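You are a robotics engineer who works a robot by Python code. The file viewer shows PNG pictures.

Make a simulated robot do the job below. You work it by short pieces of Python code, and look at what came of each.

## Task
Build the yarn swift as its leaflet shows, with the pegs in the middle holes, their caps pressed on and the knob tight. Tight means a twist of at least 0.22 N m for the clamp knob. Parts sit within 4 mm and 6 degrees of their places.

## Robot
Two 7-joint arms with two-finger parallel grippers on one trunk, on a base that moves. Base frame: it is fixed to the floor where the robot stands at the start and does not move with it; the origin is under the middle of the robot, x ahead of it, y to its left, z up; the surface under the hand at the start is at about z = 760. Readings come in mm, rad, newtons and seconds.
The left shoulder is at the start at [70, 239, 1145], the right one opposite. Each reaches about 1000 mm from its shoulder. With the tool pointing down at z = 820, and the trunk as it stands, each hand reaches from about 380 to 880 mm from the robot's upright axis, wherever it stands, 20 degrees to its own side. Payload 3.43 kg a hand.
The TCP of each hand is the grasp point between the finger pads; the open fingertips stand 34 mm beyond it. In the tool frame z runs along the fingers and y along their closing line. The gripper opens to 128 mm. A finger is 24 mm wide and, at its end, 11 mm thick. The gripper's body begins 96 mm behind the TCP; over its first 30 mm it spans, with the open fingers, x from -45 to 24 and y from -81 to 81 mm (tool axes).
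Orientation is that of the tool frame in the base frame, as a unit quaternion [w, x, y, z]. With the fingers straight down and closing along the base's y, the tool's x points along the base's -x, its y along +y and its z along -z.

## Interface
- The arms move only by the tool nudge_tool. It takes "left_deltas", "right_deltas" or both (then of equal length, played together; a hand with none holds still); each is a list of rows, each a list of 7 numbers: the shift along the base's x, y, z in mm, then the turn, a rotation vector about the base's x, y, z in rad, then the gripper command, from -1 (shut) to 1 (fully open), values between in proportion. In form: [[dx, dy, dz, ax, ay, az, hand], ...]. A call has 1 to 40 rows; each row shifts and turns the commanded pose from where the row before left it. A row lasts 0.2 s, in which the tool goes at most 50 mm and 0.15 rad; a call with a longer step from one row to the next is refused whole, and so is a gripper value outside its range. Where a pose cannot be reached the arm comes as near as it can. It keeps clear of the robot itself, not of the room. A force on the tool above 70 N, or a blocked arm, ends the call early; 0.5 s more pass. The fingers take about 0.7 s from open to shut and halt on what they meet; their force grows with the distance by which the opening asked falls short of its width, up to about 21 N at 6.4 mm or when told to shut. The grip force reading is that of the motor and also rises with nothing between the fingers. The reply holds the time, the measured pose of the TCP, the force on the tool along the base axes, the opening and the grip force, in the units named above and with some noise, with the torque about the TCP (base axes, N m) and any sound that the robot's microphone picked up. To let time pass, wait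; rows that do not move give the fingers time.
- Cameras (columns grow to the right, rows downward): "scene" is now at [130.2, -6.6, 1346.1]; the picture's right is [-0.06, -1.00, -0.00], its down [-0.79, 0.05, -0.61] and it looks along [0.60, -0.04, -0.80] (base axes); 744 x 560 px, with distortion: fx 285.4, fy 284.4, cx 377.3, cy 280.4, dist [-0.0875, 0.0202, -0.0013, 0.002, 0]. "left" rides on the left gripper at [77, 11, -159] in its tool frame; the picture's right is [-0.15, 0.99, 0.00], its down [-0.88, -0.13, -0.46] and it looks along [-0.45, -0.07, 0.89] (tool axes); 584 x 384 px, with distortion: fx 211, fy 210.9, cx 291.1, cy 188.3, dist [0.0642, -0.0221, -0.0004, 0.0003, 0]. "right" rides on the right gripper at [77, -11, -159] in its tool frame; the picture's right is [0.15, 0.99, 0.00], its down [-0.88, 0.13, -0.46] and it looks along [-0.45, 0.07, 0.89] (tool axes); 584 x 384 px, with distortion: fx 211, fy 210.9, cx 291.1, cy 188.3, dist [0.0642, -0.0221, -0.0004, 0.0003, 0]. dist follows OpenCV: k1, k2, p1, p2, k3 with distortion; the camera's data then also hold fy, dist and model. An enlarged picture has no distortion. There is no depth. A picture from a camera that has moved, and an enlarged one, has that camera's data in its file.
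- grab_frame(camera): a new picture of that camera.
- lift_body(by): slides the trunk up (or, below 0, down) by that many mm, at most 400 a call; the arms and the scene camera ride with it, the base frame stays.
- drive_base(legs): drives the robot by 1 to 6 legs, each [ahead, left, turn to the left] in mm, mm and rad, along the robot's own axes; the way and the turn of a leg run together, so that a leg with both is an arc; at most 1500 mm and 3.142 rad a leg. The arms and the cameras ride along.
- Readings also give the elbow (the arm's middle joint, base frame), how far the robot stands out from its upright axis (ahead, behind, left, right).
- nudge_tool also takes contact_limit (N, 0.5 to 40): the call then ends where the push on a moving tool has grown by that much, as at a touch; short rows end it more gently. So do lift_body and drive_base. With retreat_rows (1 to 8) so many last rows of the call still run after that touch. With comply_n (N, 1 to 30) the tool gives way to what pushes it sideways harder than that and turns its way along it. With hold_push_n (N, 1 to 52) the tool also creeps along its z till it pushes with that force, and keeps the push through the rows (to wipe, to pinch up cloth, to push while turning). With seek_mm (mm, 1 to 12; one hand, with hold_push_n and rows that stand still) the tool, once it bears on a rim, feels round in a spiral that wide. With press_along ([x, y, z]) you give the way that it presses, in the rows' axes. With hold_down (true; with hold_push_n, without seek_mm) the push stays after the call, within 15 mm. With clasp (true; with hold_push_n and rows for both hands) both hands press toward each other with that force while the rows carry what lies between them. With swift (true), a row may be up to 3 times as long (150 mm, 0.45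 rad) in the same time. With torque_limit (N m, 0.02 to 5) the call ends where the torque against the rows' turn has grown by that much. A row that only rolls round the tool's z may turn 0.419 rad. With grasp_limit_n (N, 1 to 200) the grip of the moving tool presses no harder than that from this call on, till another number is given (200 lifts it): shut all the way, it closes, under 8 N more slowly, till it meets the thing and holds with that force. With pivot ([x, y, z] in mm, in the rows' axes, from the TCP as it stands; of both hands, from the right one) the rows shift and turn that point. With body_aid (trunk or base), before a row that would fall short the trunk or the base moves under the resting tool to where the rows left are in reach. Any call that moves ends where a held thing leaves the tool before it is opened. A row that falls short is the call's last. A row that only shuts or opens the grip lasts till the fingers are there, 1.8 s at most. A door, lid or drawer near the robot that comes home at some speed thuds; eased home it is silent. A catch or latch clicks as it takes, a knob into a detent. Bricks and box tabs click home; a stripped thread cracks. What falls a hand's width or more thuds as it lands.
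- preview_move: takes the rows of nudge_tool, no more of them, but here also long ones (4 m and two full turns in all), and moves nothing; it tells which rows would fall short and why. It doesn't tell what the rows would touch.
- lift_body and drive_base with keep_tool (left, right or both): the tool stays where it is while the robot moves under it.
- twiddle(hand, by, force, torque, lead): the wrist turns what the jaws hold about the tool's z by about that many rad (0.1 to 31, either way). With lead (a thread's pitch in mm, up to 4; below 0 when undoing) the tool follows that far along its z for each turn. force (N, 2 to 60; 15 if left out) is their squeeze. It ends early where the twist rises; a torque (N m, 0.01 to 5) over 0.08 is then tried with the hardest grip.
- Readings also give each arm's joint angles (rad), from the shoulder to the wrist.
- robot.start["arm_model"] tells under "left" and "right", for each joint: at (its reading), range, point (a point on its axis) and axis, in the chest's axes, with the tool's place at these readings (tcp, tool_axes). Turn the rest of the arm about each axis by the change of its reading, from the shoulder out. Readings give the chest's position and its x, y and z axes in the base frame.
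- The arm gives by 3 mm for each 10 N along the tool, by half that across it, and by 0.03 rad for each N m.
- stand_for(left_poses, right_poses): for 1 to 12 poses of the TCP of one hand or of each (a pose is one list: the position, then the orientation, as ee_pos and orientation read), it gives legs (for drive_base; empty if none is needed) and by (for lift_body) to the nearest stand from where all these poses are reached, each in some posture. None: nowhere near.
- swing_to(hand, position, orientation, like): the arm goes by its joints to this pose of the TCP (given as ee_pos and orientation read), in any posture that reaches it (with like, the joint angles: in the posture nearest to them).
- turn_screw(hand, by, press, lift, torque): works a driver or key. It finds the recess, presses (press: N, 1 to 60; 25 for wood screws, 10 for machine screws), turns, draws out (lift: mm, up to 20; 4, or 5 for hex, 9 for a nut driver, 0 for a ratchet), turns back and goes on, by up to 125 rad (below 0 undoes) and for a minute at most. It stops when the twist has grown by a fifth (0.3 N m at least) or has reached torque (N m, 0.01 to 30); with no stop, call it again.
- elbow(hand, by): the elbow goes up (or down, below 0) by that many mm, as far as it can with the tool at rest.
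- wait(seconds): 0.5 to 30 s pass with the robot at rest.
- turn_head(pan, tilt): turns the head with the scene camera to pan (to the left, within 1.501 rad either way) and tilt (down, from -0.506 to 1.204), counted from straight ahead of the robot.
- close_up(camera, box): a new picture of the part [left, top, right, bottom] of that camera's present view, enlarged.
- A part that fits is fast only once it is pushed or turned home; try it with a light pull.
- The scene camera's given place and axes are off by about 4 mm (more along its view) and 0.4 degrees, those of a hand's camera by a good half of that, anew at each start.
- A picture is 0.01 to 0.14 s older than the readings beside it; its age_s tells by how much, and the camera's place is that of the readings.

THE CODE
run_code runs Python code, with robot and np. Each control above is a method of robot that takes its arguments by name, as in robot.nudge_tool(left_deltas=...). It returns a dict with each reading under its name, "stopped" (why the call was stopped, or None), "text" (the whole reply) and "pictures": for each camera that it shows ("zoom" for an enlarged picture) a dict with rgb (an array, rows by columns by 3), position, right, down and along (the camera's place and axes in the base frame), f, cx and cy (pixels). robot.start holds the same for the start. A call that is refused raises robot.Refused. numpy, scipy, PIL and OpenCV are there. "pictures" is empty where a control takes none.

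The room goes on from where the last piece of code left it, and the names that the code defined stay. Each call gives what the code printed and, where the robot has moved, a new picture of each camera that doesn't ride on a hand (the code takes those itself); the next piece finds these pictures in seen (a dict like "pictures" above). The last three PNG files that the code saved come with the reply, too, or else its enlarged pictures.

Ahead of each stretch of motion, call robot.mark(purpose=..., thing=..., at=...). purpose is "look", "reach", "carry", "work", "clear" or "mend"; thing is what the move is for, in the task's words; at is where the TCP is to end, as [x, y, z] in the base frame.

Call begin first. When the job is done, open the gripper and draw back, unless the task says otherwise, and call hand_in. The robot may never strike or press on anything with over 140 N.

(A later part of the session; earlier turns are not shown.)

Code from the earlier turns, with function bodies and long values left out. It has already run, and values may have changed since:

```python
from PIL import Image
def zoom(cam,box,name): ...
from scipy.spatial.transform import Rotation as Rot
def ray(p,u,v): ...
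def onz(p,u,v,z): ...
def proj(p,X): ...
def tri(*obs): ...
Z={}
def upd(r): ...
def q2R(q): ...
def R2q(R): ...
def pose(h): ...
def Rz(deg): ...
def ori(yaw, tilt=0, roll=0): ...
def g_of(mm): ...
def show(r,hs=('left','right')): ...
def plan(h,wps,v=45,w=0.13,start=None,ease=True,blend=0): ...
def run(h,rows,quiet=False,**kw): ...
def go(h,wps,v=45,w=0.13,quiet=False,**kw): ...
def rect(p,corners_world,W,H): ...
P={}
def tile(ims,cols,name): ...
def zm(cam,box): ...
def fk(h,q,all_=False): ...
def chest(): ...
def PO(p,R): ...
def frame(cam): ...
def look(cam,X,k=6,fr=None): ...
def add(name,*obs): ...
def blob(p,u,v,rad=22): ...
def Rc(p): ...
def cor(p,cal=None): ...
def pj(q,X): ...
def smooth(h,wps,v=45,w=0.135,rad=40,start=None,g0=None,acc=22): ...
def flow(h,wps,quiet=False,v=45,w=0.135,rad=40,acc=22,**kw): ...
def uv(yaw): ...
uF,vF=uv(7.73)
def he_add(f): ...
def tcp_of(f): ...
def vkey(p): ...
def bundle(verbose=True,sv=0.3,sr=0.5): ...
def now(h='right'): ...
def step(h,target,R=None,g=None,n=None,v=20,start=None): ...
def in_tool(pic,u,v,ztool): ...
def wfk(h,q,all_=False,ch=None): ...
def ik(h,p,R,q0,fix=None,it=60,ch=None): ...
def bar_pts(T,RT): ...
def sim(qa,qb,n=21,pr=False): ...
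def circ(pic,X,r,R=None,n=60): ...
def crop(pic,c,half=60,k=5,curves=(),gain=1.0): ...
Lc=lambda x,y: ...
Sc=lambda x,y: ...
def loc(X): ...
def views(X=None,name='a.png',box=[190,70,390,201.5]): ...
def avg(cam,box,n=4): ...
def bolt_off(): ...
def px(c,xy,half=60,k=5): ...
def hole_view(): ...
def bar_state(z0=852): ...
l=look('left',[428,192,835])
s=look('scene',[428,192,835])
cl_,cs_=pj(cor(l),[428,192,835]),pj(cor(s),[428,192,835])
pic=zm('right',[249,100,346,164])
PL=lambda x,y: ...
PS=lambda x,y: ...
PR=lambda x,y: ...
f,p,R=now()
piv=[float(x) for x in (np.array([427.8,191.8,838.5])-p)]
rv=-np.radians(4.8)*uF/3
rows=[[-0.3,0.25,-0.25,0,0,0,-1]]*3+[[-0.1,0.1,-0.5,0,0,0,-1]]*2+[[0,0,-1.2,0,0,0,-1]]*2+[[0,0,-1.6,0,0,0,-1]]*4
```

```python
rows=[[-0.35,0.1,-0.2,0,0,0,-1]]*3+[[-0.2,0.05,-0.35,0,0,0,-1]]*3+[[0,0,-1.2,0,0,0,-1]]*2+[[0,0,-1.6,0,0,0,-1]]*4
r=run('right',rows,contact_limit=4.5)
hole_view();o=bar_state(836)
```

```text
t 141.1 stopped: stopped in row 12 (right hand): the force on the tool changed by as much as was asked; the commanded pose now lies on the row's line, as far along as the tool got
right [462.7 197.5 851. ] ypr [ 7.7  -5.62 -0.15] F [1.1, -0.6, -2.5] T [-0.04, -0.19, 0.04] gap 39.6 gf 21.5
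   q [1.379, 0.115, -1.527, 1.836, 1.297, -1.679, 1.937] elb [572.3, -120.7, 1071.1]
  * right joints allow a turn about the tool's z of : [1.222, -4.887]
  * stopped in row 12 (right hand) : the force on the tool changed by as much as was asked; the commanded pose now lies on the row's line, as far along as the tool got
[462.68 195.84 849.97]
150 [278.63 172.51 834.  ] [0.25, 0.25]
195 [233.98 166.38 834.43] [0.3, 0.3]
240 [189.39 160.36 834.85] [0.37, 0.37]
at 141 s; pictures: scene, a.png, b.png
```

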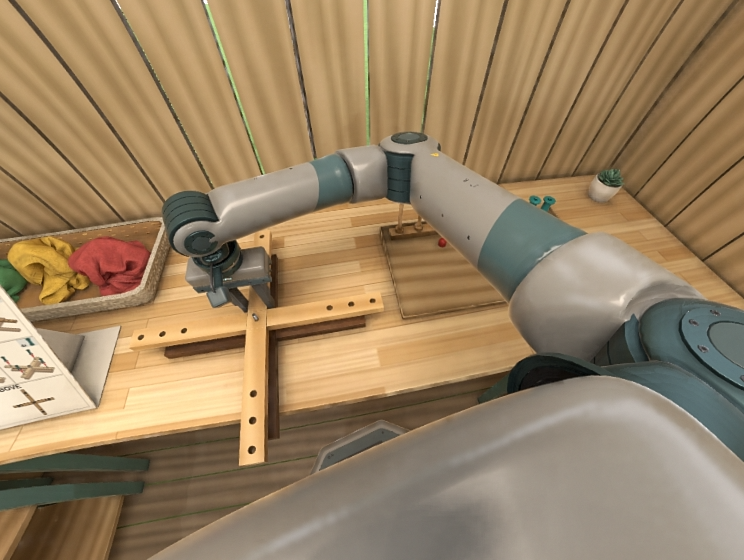

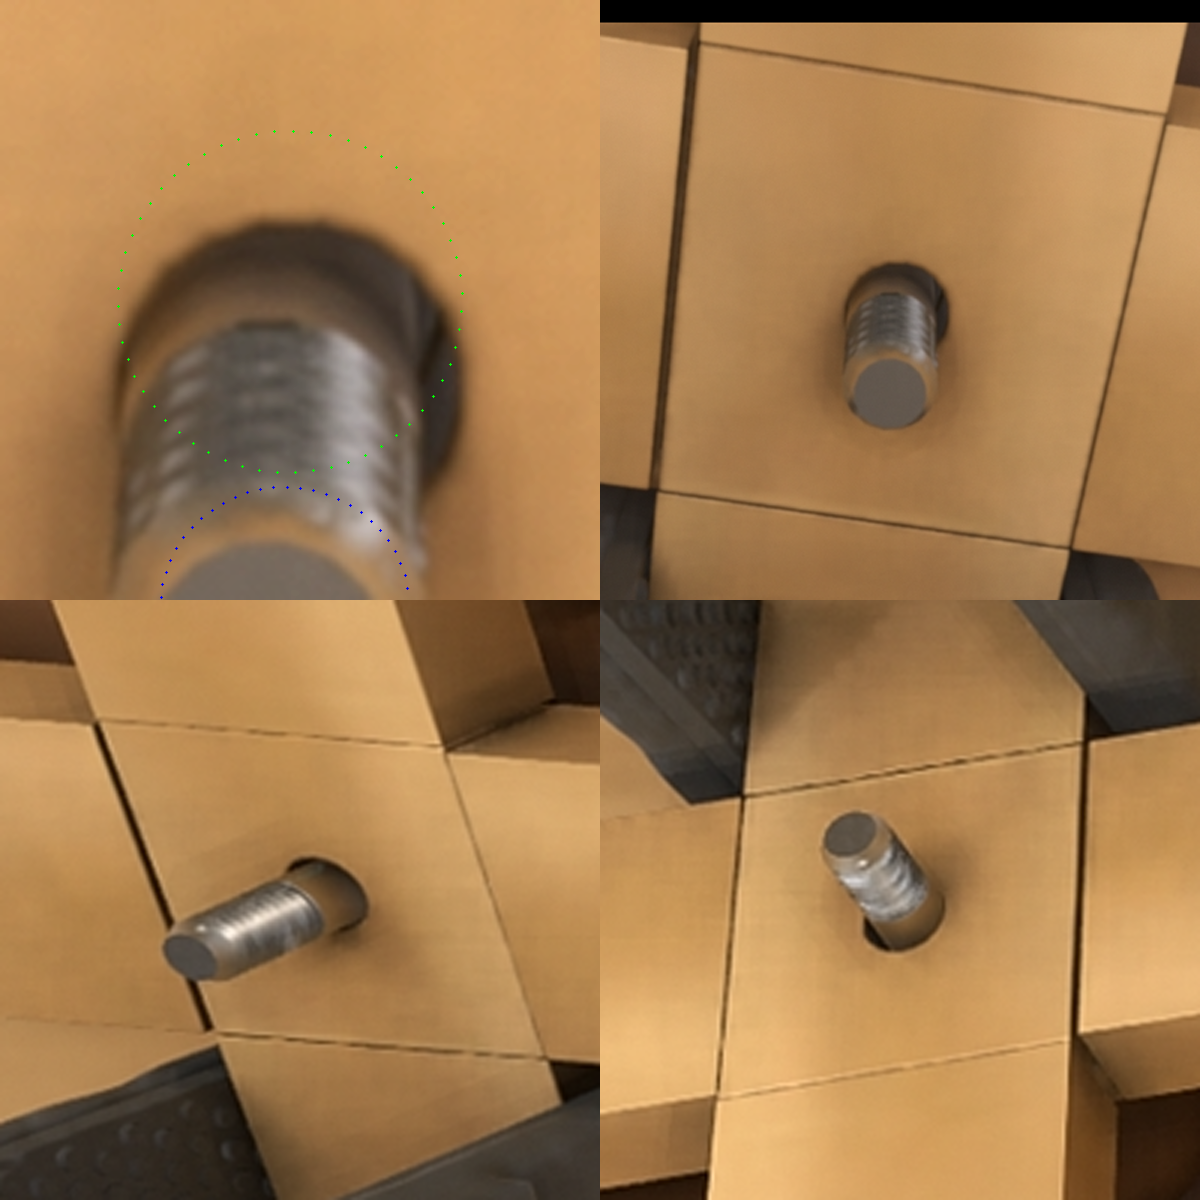

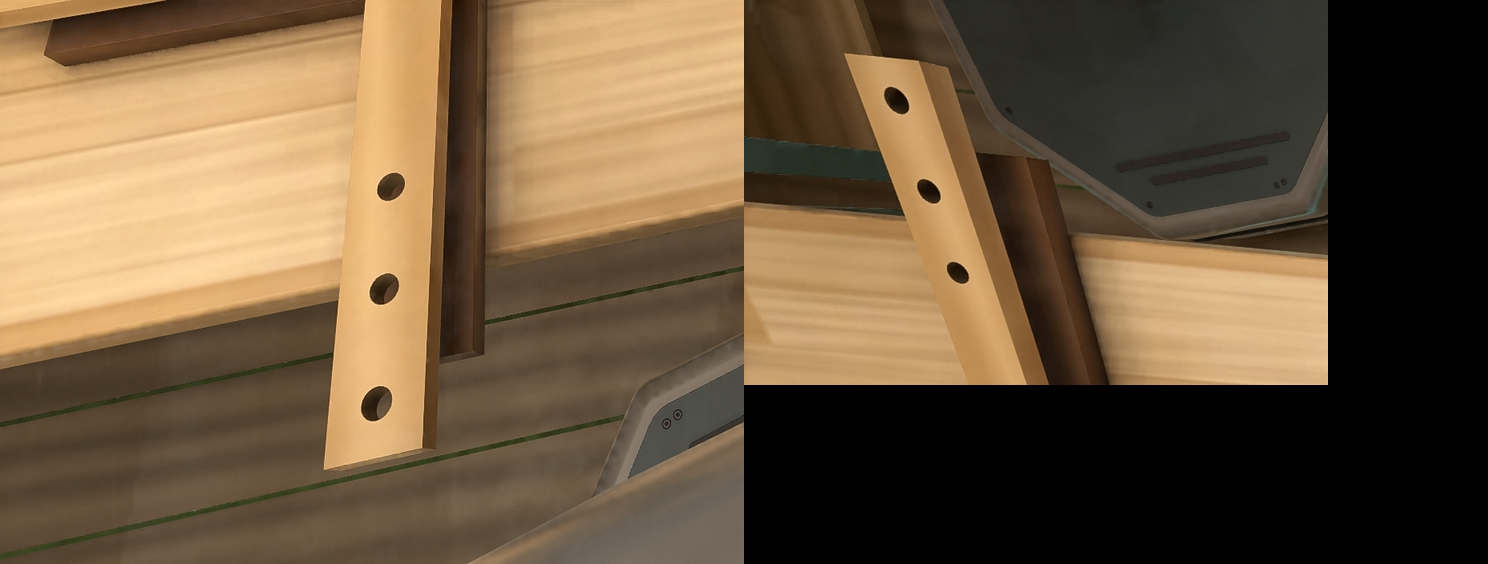

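```python
robot.mark(purpose='clear',thing='upper arm',at=[466,197,910])
r=run('right',[[0,0,0,0,0,0,g_of(50)],[0.5,0,1,0,0,0,g_of(54)]],quiet=True)
p,R=pose('right');W2=np.array([706.0,-509.0,767])
s=look('scene',W2);print(P['w2'])
robot.mark(purpose='reach',thing='second washer',at=[W2[0],W2[1],800])
r=flow('right',[(p+[4,0,75],ori(7.7,3),g_of(54)),([620,-380,925],ori(95),g_of(48)),([W2[0]-5,W2[1],900],ori(110),g_of(47)),([W2[0],W2[1],875],ori(110),g_of(47))],rad=25,v=48,acc=18)
f,p,R=now();print(p)
Z['R18']=look('right',W2);Z['R18w']=zm('right',[150,50,430,234]);Z['L18']=look('left',[428,192,835]);Z['S18']=look('scene',[428,192,835])
tile([Z['R18']['rgb'],Z['R18w']['rgb'],Z['L18']['rgb'],Z['S18']['rgb']],2,'a.png');print(pj(cor(Z['R18']),W2))
```

```text
[ 706.07 -509.07  767.58]
t 147.8 stopped: None
right [ 706.9 -509.1  876.9] ypr [110.11   0.01   0.41] F [0.1, -0.3, 0.2] T [-0.02, -0.02, 0.01] gap 47.0 gf 0.0
   q [1.255, 1.491, -1.314, 1.573, 1.545, -1.518, -1.47] elb [386.5, -623.8, 1134.2]
  * right joints allow a turn about the tool's z of : [4.363, -1.396]
[ 706.94 -510.81  875.15]
[285.53 186.96]
at 148 s; pictures: scene, a.png
```

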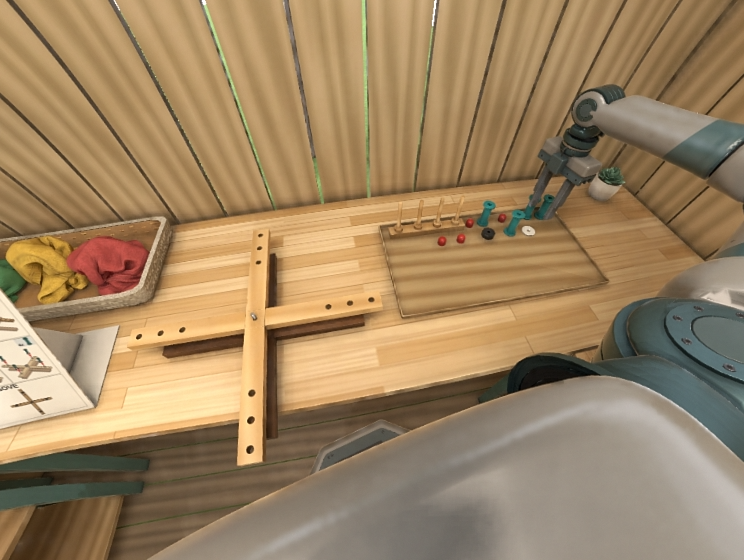

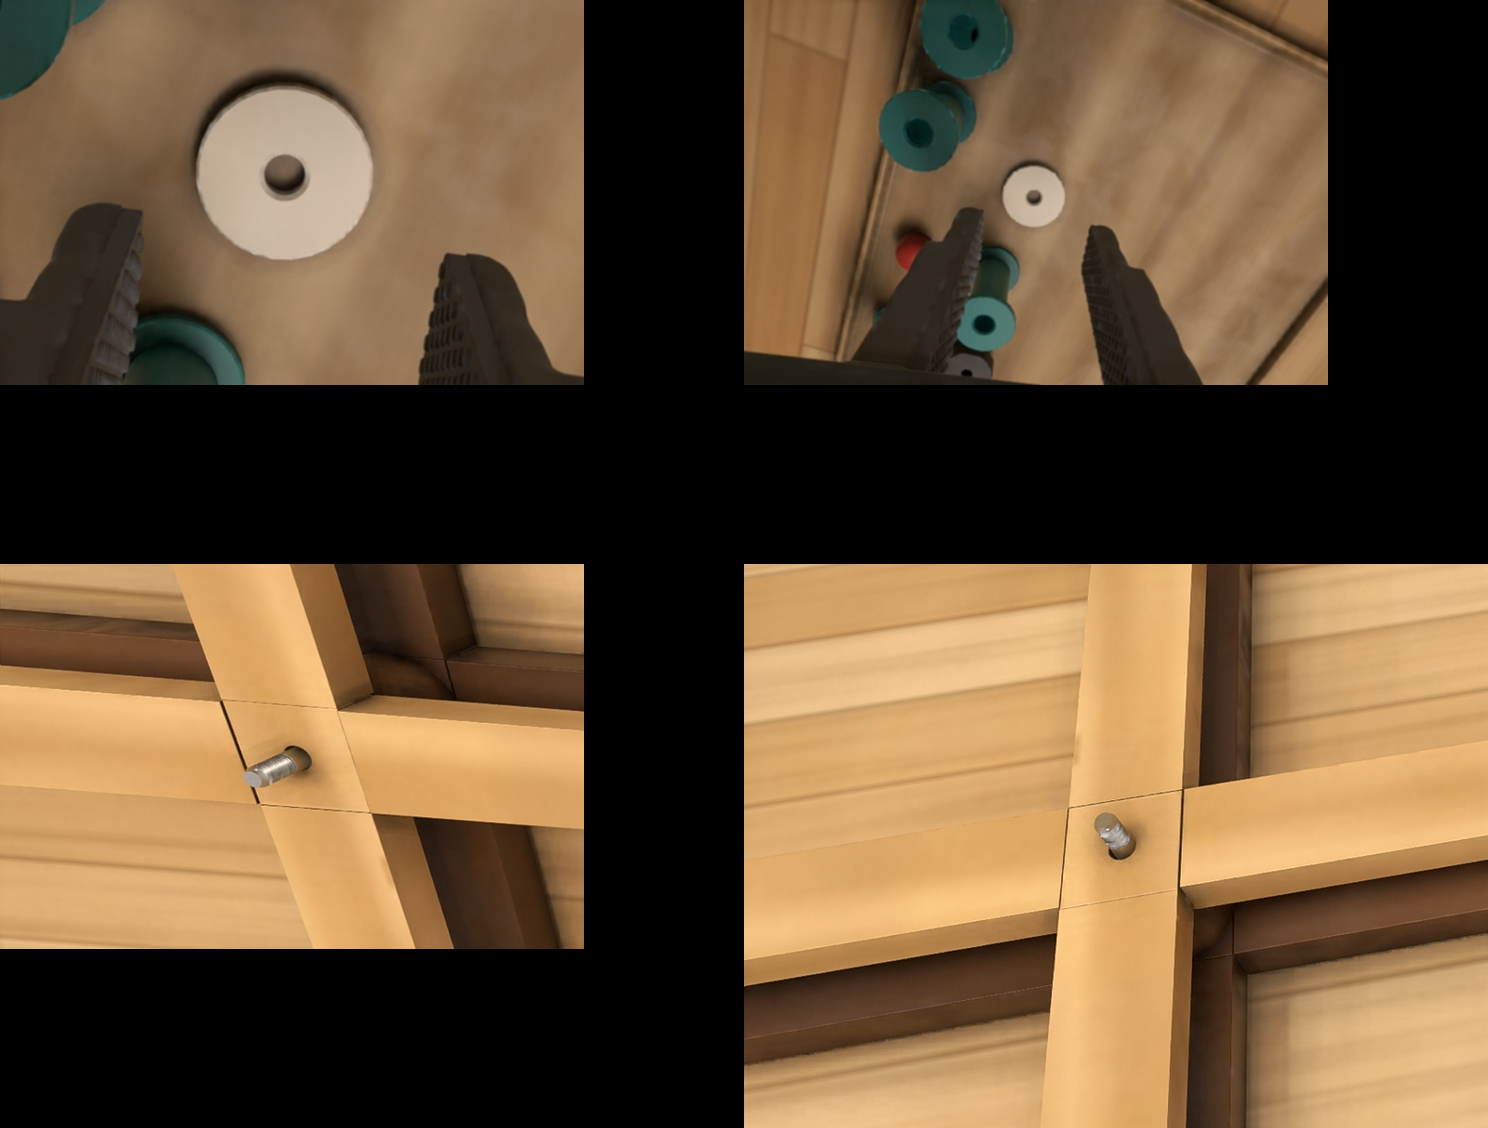

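```python
print('bolt',tri((cor(Z['L18']),253,778-564),(cor(Z['S18']),1105-744,822-564)),'hole',tri((cor(Z['L18']),297,758-564),(cor(Z['S18']),1122-744,847-564)))
def both(h='right'):
    f,p,R=now(h);p2,R2_=pose(h);return f,p,R,(p+p2)/2,Rot.concatenate([R,R2_]).mean()
Ww=onz(cor(Z['R18']),285.5,177,767.2);print(Ww)
f,p,R,pm,Rm=both();tg=np.array([Ww[0]-p[0]+pm[0],Ww[1]-p[1]+pm[1],801.5])
r=run('right',smooth('right',[(tg+[0,0,35],ori(110),g_of(47)),(tg,ori(110),g_of(47))],v=25,rad=10,acc=8,start=(pm,Rm)))
f,p,R,pm,Rm=both();print(pm)
dz=float(np.clip(798.8-pm[2],-4,0))
r=run('right',[[0,0,dz,0,0,0,g_of(44)],[0,0,0,0,0,0,g_of(42)],[0,0,0,0,0,0,-1]])
pic=zm('right',[240,135,337,199]);he_add(pic);print(tcp_of(pic)[0]);Image.fromarray(pic['rgb']).save('a.png')
```

```text
bolt (array([428.1 , 192.06, 850.97]), [0.35, 0.35]) hole (array([427.83, 192.71, 832.57]), [0.16, 0.16])
[ 707.05 -510.97  767.2 ]
t 149.3 stopped: None
right [ 706.3 -509.2  801.6] ypr [110.11   0.07   0.09] F [0.7, -0.6, -0.1] T [0.02, 0.0, 0.01] gap 47.0 gf 0.0
   q [1.131, 1.463, -1.368, 1.543, 1.527, -1.335, -1.468] elb [395.9, -621.8, 1118.2]
  * right joints allow a turn about the tool's z of : [4.363, -1.396]
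[ 706.97 -509.03  802.09]
t 151.0 stopped: None
right [ 706.1 -508.9  799.1] ypr [109.79   0.     0.  ] F [0.6, 2.1, 4.2] T [0.06, -0.01, -0.02] gap 36.5 gf 20.4
   q [1.126, 1.461, -1.37, 1.538, 1.529, -1.325, -1.471] elb [393.2, -619.7, 1122.3]
  * left_mean force : [0.01, -0.03, -0.13]
  * right_mean force : [0.19, 0.18, 4.63]
  * right joints allow a turn about the tool's z of : [4.363, -1.396]
[ 707.53 -507.65  798.83]
at 151 s; pictures: scene, a.png
```

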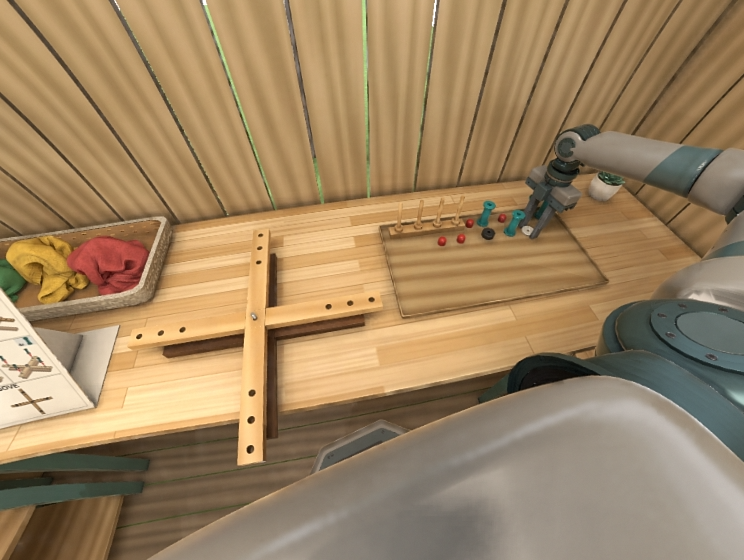

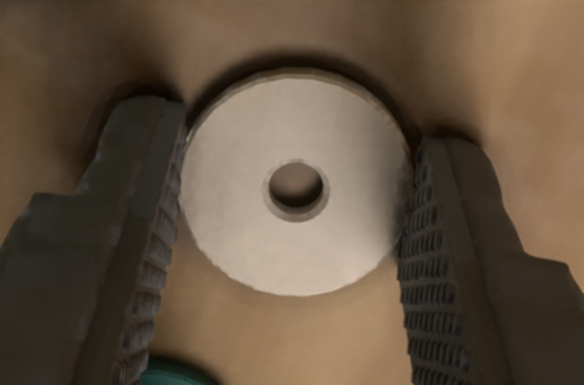

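```python
p,R=tcp_of(pic);hW=in_tool(pic,296.5,190,31.8);print(hW)
B=np.array([427.9,192.0,851.4]);Rt=ori(97.7);T=B-Rt.apply([hW[0],hW[1],0]);T[2]=896
robot.mark(purpose='carry',thing='second washer',at=[T[0],T[1],870])
r=flow('right',[(p+[-3,0,105],None,-1),([T[0]+25,T[1]-55,915],Rt,-1),(T,Rt,-1)],rad=30,v=48,acc=16)
pic=zm('right',[240,135,337,199]);he_add(pic);p,R=tcp_of(pic);Hw=p+R.apply(hW);Bh=np.array([Hw[0],Hw[1],B[2]]);print(p,Hw)
tile([crop(pic,(296,185),gain=1.1),crop(pic,(296,185),curves=[(circ(pic,Hw,5.3),(0,255,0)),(circ(pic,Bh,3.0),(0,0,255))],gain=1.1)],2,'a.png')
```

```text
[ 1.45 -0.38 31.8 ]
t 156.5 stopped: None
right [427.6 191.7 894.6] ypr [97.95  0.24  0.1 ] F [-0.2, -0.8, -0.3] T [0.0, -0.02, -0.02] gap 36.4 gf 20.6
   q [1.45, 0.103, -1.473, 1.874, 1.482, -1.689, 0.421] elb [577.1, -113.3, 1096.4]
  * right joints allow a turn about the tool's z of : [2.618, -3.316]
[427.69 192.46 893.63] [428.23 190.94 861.84]
at 157 s; pictures: scene, a.png
```

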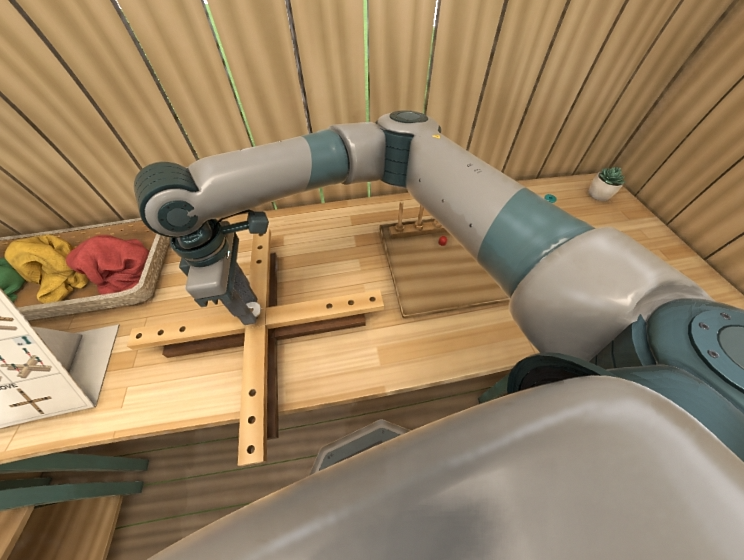

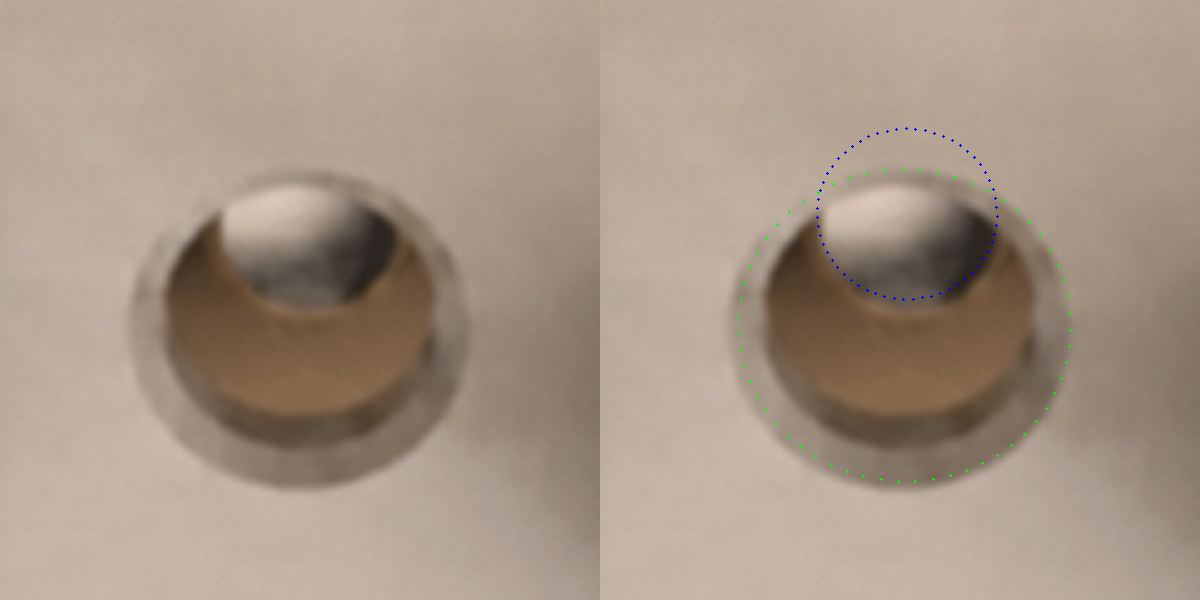

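```python
rows=[[-0.2,0.1,-3,0,0,0,-1]]+[[0,0,-3,0,0,0,-1]]*3+[[0,0,-4,0,0,0,-1]]*2+[[0,0,-2,0,0,0,-1]]*3
r=run('right',rows,contact_limit=6)
V=views([428,192,840])
```

```text
t 158.7 stopped: None
right [428.1 191.9 868.5] ypr [97.95  0.31  0.18] F [0.6, 0.1, -0.4] T [-0.01, 0.0, 0.0] gap 36.4 gf 20.6
   q [1.414, 0.103, -1.503, 1.869, 1.436, -1.667, 0.414] elb [573.4, -112.2, 1078.1]
  * right joints allow a turn about the tool's z of : [2.618, -3.316]
tcp by cam [427.96 193.4  868.66]
at 159 s; pictures: scene, a.png
```

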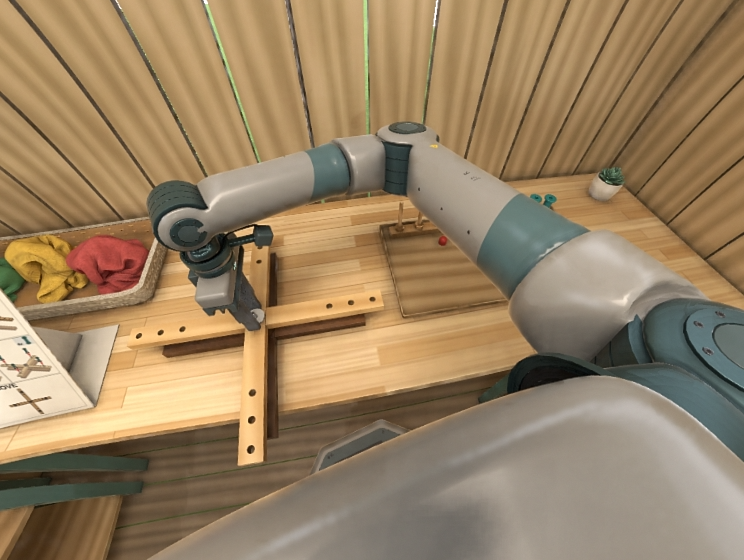

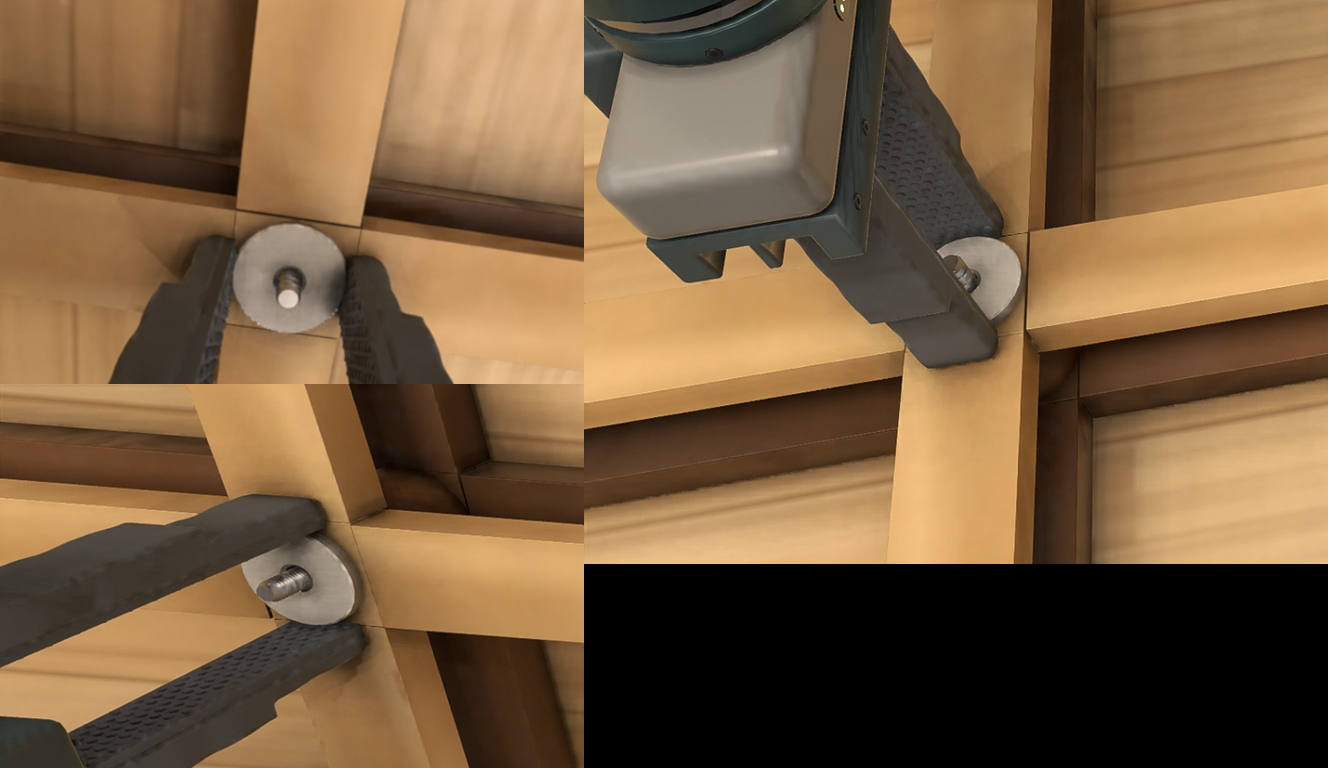

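```python
robot.mark(purpose='clear',thing='second washer',at=[428,192,915])
r=run('right',[[0,0,0.5,0,0,0,g_of(45)],[0,0,2,0,0,0,g_of(47)]],quiet=True)
p,R=pose('right');K=P['knob'].copy();print(K)
robot.mark(purpose='reach',thing='clamp knob',at=[K[0],K[1],802])
r=flow('right',[(p+[0,0,50],ori(97.7),g_of(47)),([650,-340,915],ori(12),g_of(47)),([K[0]-4,K[1],895],ori(5),g_of(47)),([K[0],K[1],845],ori(5),g_of(47))],rad=22,v=48,acc=18)
f,p,R=now();print(p)
Z['R19']=look('right',K);Z['R19w']=zm('right',[150,70,430,254]);Z['L19']=look('left',[428,192,835]);Z['S19']=look('scene',[428,192,835])
tile([Z['R19']['rgb'],Z['R19w']['rgb'],Z['L19']['rgb'],Z['S19']['rgb']],2,'a.png');print(pj(cor(Z['R19']),K))
```

```text
[ 690.86 -380.83  782.45]
t 165.2 stopped: None
right [ 691.8 -381.2  847.1] ypr [ 5.16 -0.1  -0.35] F [-0.3, 0.3, 0.1] T [-0.01, 0.0, 0.02] gap 46.4 gf 0.0
   q [1.218, 1.361, -1.323, 1.794, 1.471, -1.492, 0.71] elb [431.2, -597.3, 1112.8]
  * right joints allow a turn about the tool's z of : [2.269, -3.665]
[ 692.1  -382.19  846.82]
[284.15 187.4 ]
at 165 s; pictures: scene, a.png
```

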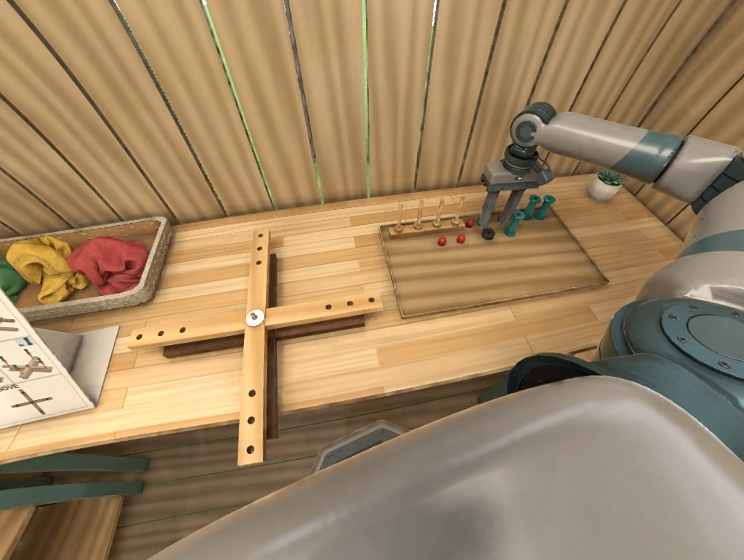

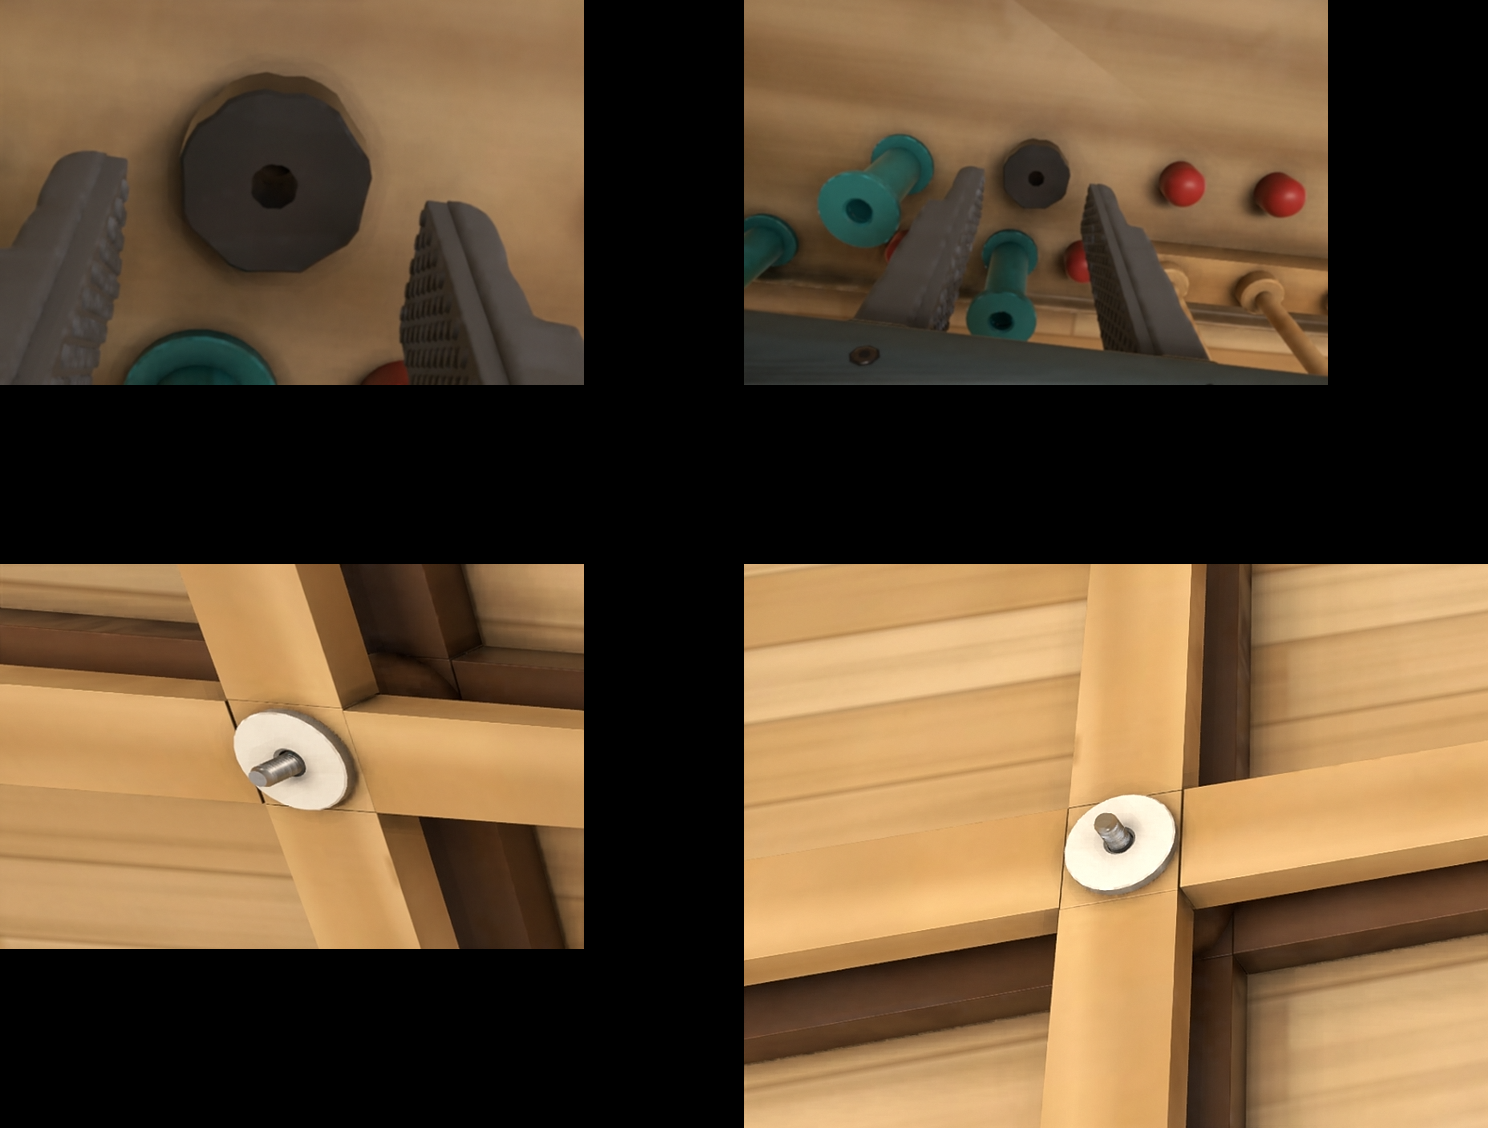

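```python
Kw=onz(cor(Z['R19']),274.5,187,782.5);print(Kw)
f,p,R,pm,Rm=both();tg=np.array([Kw[0]-p[0]+pm[0],Kw[1]-p[1]+pm[1],803])
r=run('right',smooth('right',[(tg+[0,0,22],ori(5),g_of(45)),(tg,ori(5),g_of(45))],v=20,rad=8,acc=8,start=(pm,Rm)))
pic=zm('right',[240,145,337,209]);he_add(pic);print(tcp_of(pic)[0]);Image.fromarray(pic['rgb']).save('a.png')
p,R=tcp_of(pic)
print([pj(cor(pic),p+R.apply([0,0,z])) for z in(19,20,21,22)])
```

```text
[ 691.18 -382.57  782.5 ]
t 166.7 stopped: None
right [ 688.8 -381.9  801.2] ypr [4.93 0.11 0.  ] F [-0.7, 0.5, 0.1] T [0.0, 0.01, -0.02] gap 45.5 gf 0.1
   q [1.23, 1.353, -1.447, 1.772, 1.457, -1.379, 0.709] elb [431.7, -596.3, 1104.3]
  * right joints allow a turn about the tool's z of : [2.269, -3.665]
[ 690.38 -381.05  800.71]
[array([297.12, 169.74]), array([297.18, 167.16]), array([297.24, 164.61]), array([297.3 , 162.08])]
at 167 s; pictures: scene, a.png
```

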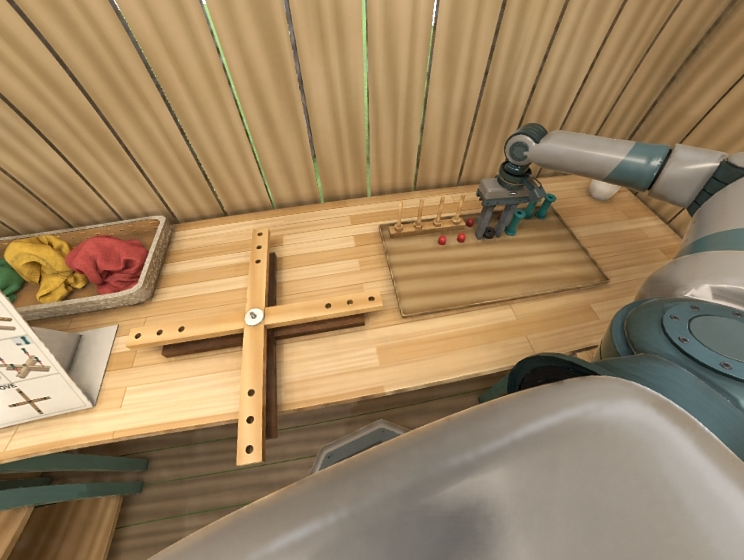

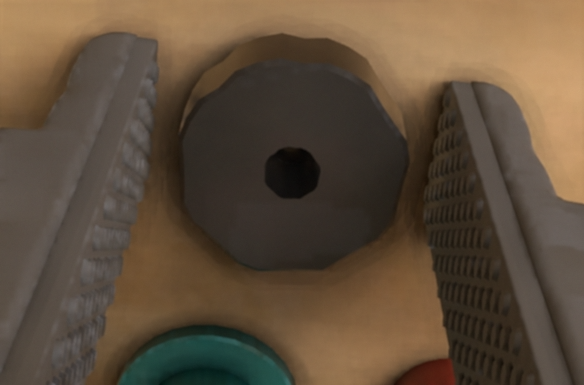

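```python
r=run('right',[[0.3,-0.5,1.5,0,0,0,g_of(41)],[0,0,0,0,0,0,-1]])
pic=zm('right',[240,145,337,209]);he_add(pic);p,R=tcp_of(pic);Image.fromarray(pic['rgb']).save('c.png');zK=(p[2]+pose('right')[0][2])/2;print(zK)
B=np.array([428.0,192.0,851.4]);T=B.copy();T[2]=B[2]+(zK-763.2)+7
robot.mark(purpose='carry',thing='clamp knob',at=[T[0],T[1],T[2]-8])
r=flow('right',[(p+[-8,0,100],ori(5),-1),([T[0]+20,T[1]-45,918],ori(183),-1),(T,ori(184.9),-1)],rad=30,v=48,w=0.145,acc=18)
Z['R20']=zm('right',[240,125,337,189]);V=views([428,192,850],'b.png');Image.fromarray(Z['R20']['rgb']).save('a.png')
```

```text
t 167.7 stopped: None
right [ 690.8 -381.9  804.1] ypr [4.93 0.11 0.12] F [0.5, -0.2, 0.2] T [-0.04, 0.01, -0.03] gap 34.9 gf 20.5
   q [1.234, 1.353, -1.443, 1.768, 1.461, -1.386, 0.705] elb [431.7, -596.3, 1104.3]
  * right joints allow a turn about the tool's z of : [2.269, -3.665]
804.0194756623189
t 174.4 stopped: None
right [429.2 192.1 898.1] ypr [-175.3    -0.34   -0.01] F [0.0, -0.9, -1.3] T [-0.01, 0.01, -0.02] gap 34.9 gf 21.0
   q [1.447, 0.106, -1.468, 1.876, 1.478, -1.688, -1.094] elb [575.7, -111.5, 1096.0]
  * right joints allow a turn about the tool's z of : [4.014, -1.92]
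tcp by cam [427.8  192.19 897.76]
at 174 s; pictures: scene, c.png, b.png, a.png
```

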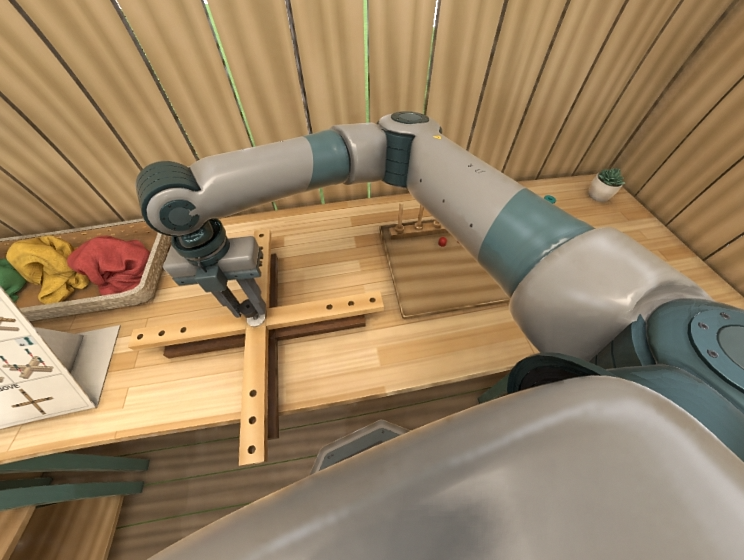

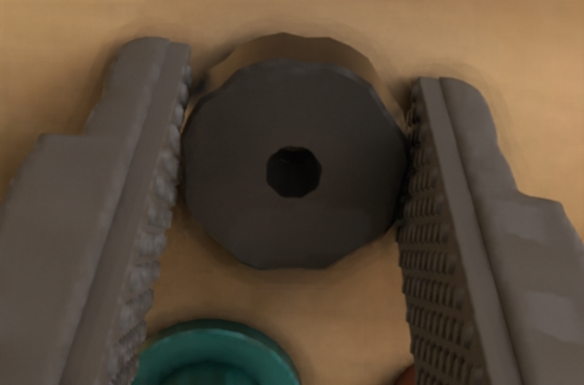

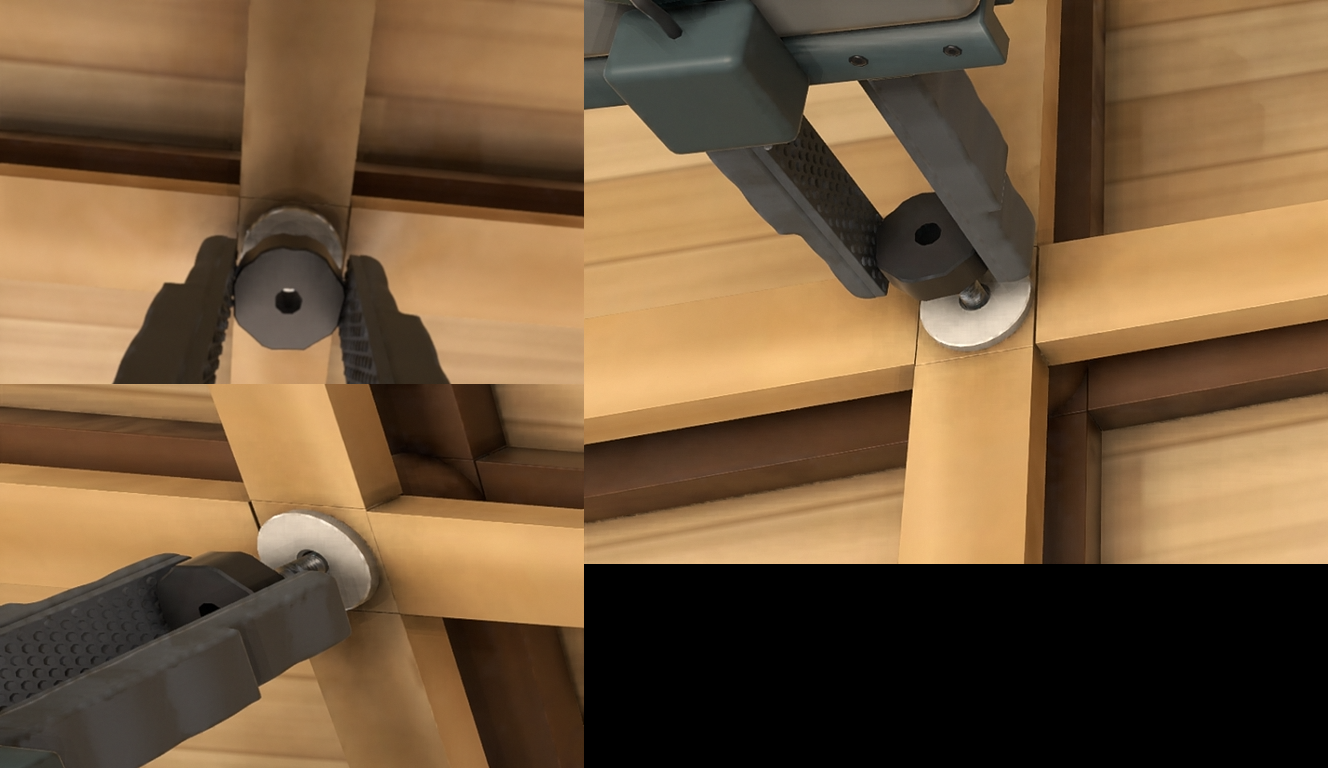

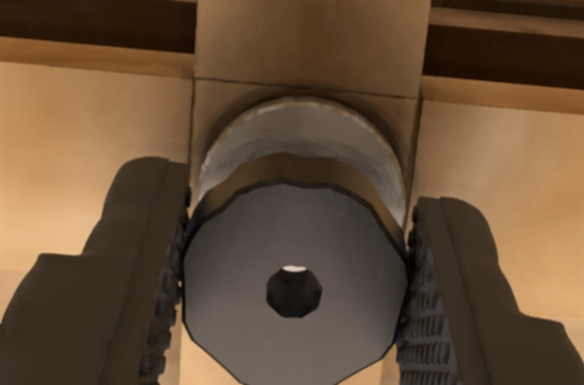

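```python
pic=Z['R20'];c=cor(pic);p,R=tcp_of(pic);hK=in_tool(pic,294,292,21.3);Hw=p+R.apply(hK);print(hK,Hw)
a,b=onz(c,193,78,832.6),onz(c,418,99,832.6);print(a,b,np.linalg.norm(a-b));print('bolt by seam',(a+b)/2-20.4*vF+0.4*vF-0.6*uF,'by washer',onz(c,301,101,837.3)-18.0*vF)
cs,cl=cor(V['s']),cor(V['l'])
print('knob',tri((cs,927.5-584,233),(cl,209,610-384)),'washer',tri((cs,974.5-584,296),(cl,312,563-384)))
print('scene',onz(cs,927.5-584,233,876.6),onz(cs,974.5-584,296,837.3))
print('left',onz(cl,209,610-384,876.6),onz(cl,312,563-384,837.3))
print('bolt earlier',tri((cor(Z['L19']),258,778-564),(cor(Z['S19']),1105-744,822-564)),'washer',tri((cor(Z['L19']),289,763-564),(cor(Z['S19']),1118-744,840-564)))
```

```text
[-1.42 -0.3  21.3 ] [426.27 192.41 876.46]
[443.53 215.07 832.6 ] [448.76 175.6  832.6 ] 39.80761056824431
bolt by seam [426.41 192.05 832.6 ] by washer [427.19 193.5  837.3 ]
knob (array([426.82, 191.63, 881.65]), [1.15, 1.15]) washer (array([426.45, 191.1 , 839.16]), [0.57, 0.57])
scene [431.22 194.49 876.6 ] [428.13 192.09 837.3 ]
left [428.78 187.3  876.6 ] [426.9 189.7 837.3]
bolt earlier (array([428.64, 192.58, 849.84]), [0.15, 0.15]) washer (array([428.39, 192.76, 836.61]), [0.04, 0.04])
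at 174 s; pictures: none, as the robot has not moved
```

```python
rows=[[-0.3,-0.1,-3,0,0,0,-1]]+[[0,0,-2,0,0,0,-1]]*2+[[0,0,-1.2,0,0,0,-1]]*9
r=run('right',rows,contact_limit=4)
V=views([428,192,850])
```

```text
t 177.6 stopped: stopped in row 12 (right hand): the force on the tool changed by as much as was asked; the commanded pose now lies on the row's line, as far along as the tool got
right [429.  191.4 880.5] ypr [-175.41   -0.23    0.11] F [-1.2, -1.2, -0.6] T [-0.04, 0.06, 0.0] gap 34.9 gf 20.3
   q [1.424, 0.106, -1.491, 1.871, 1.45, -1.676, -1.1] elb [575.6, -112.3, 1086.1]
  * right joints allow a turn about the tool's z of : [4.189, -1.92]
  * stopped in row 12 (right hand) : the force on the tool changed by as much as was asked; the commanded pose now lies on the row's line, as far along as the tool got
tcp by cam [428.73 192.33 880.45]
at 178 s; pictures: scene, a.png
```

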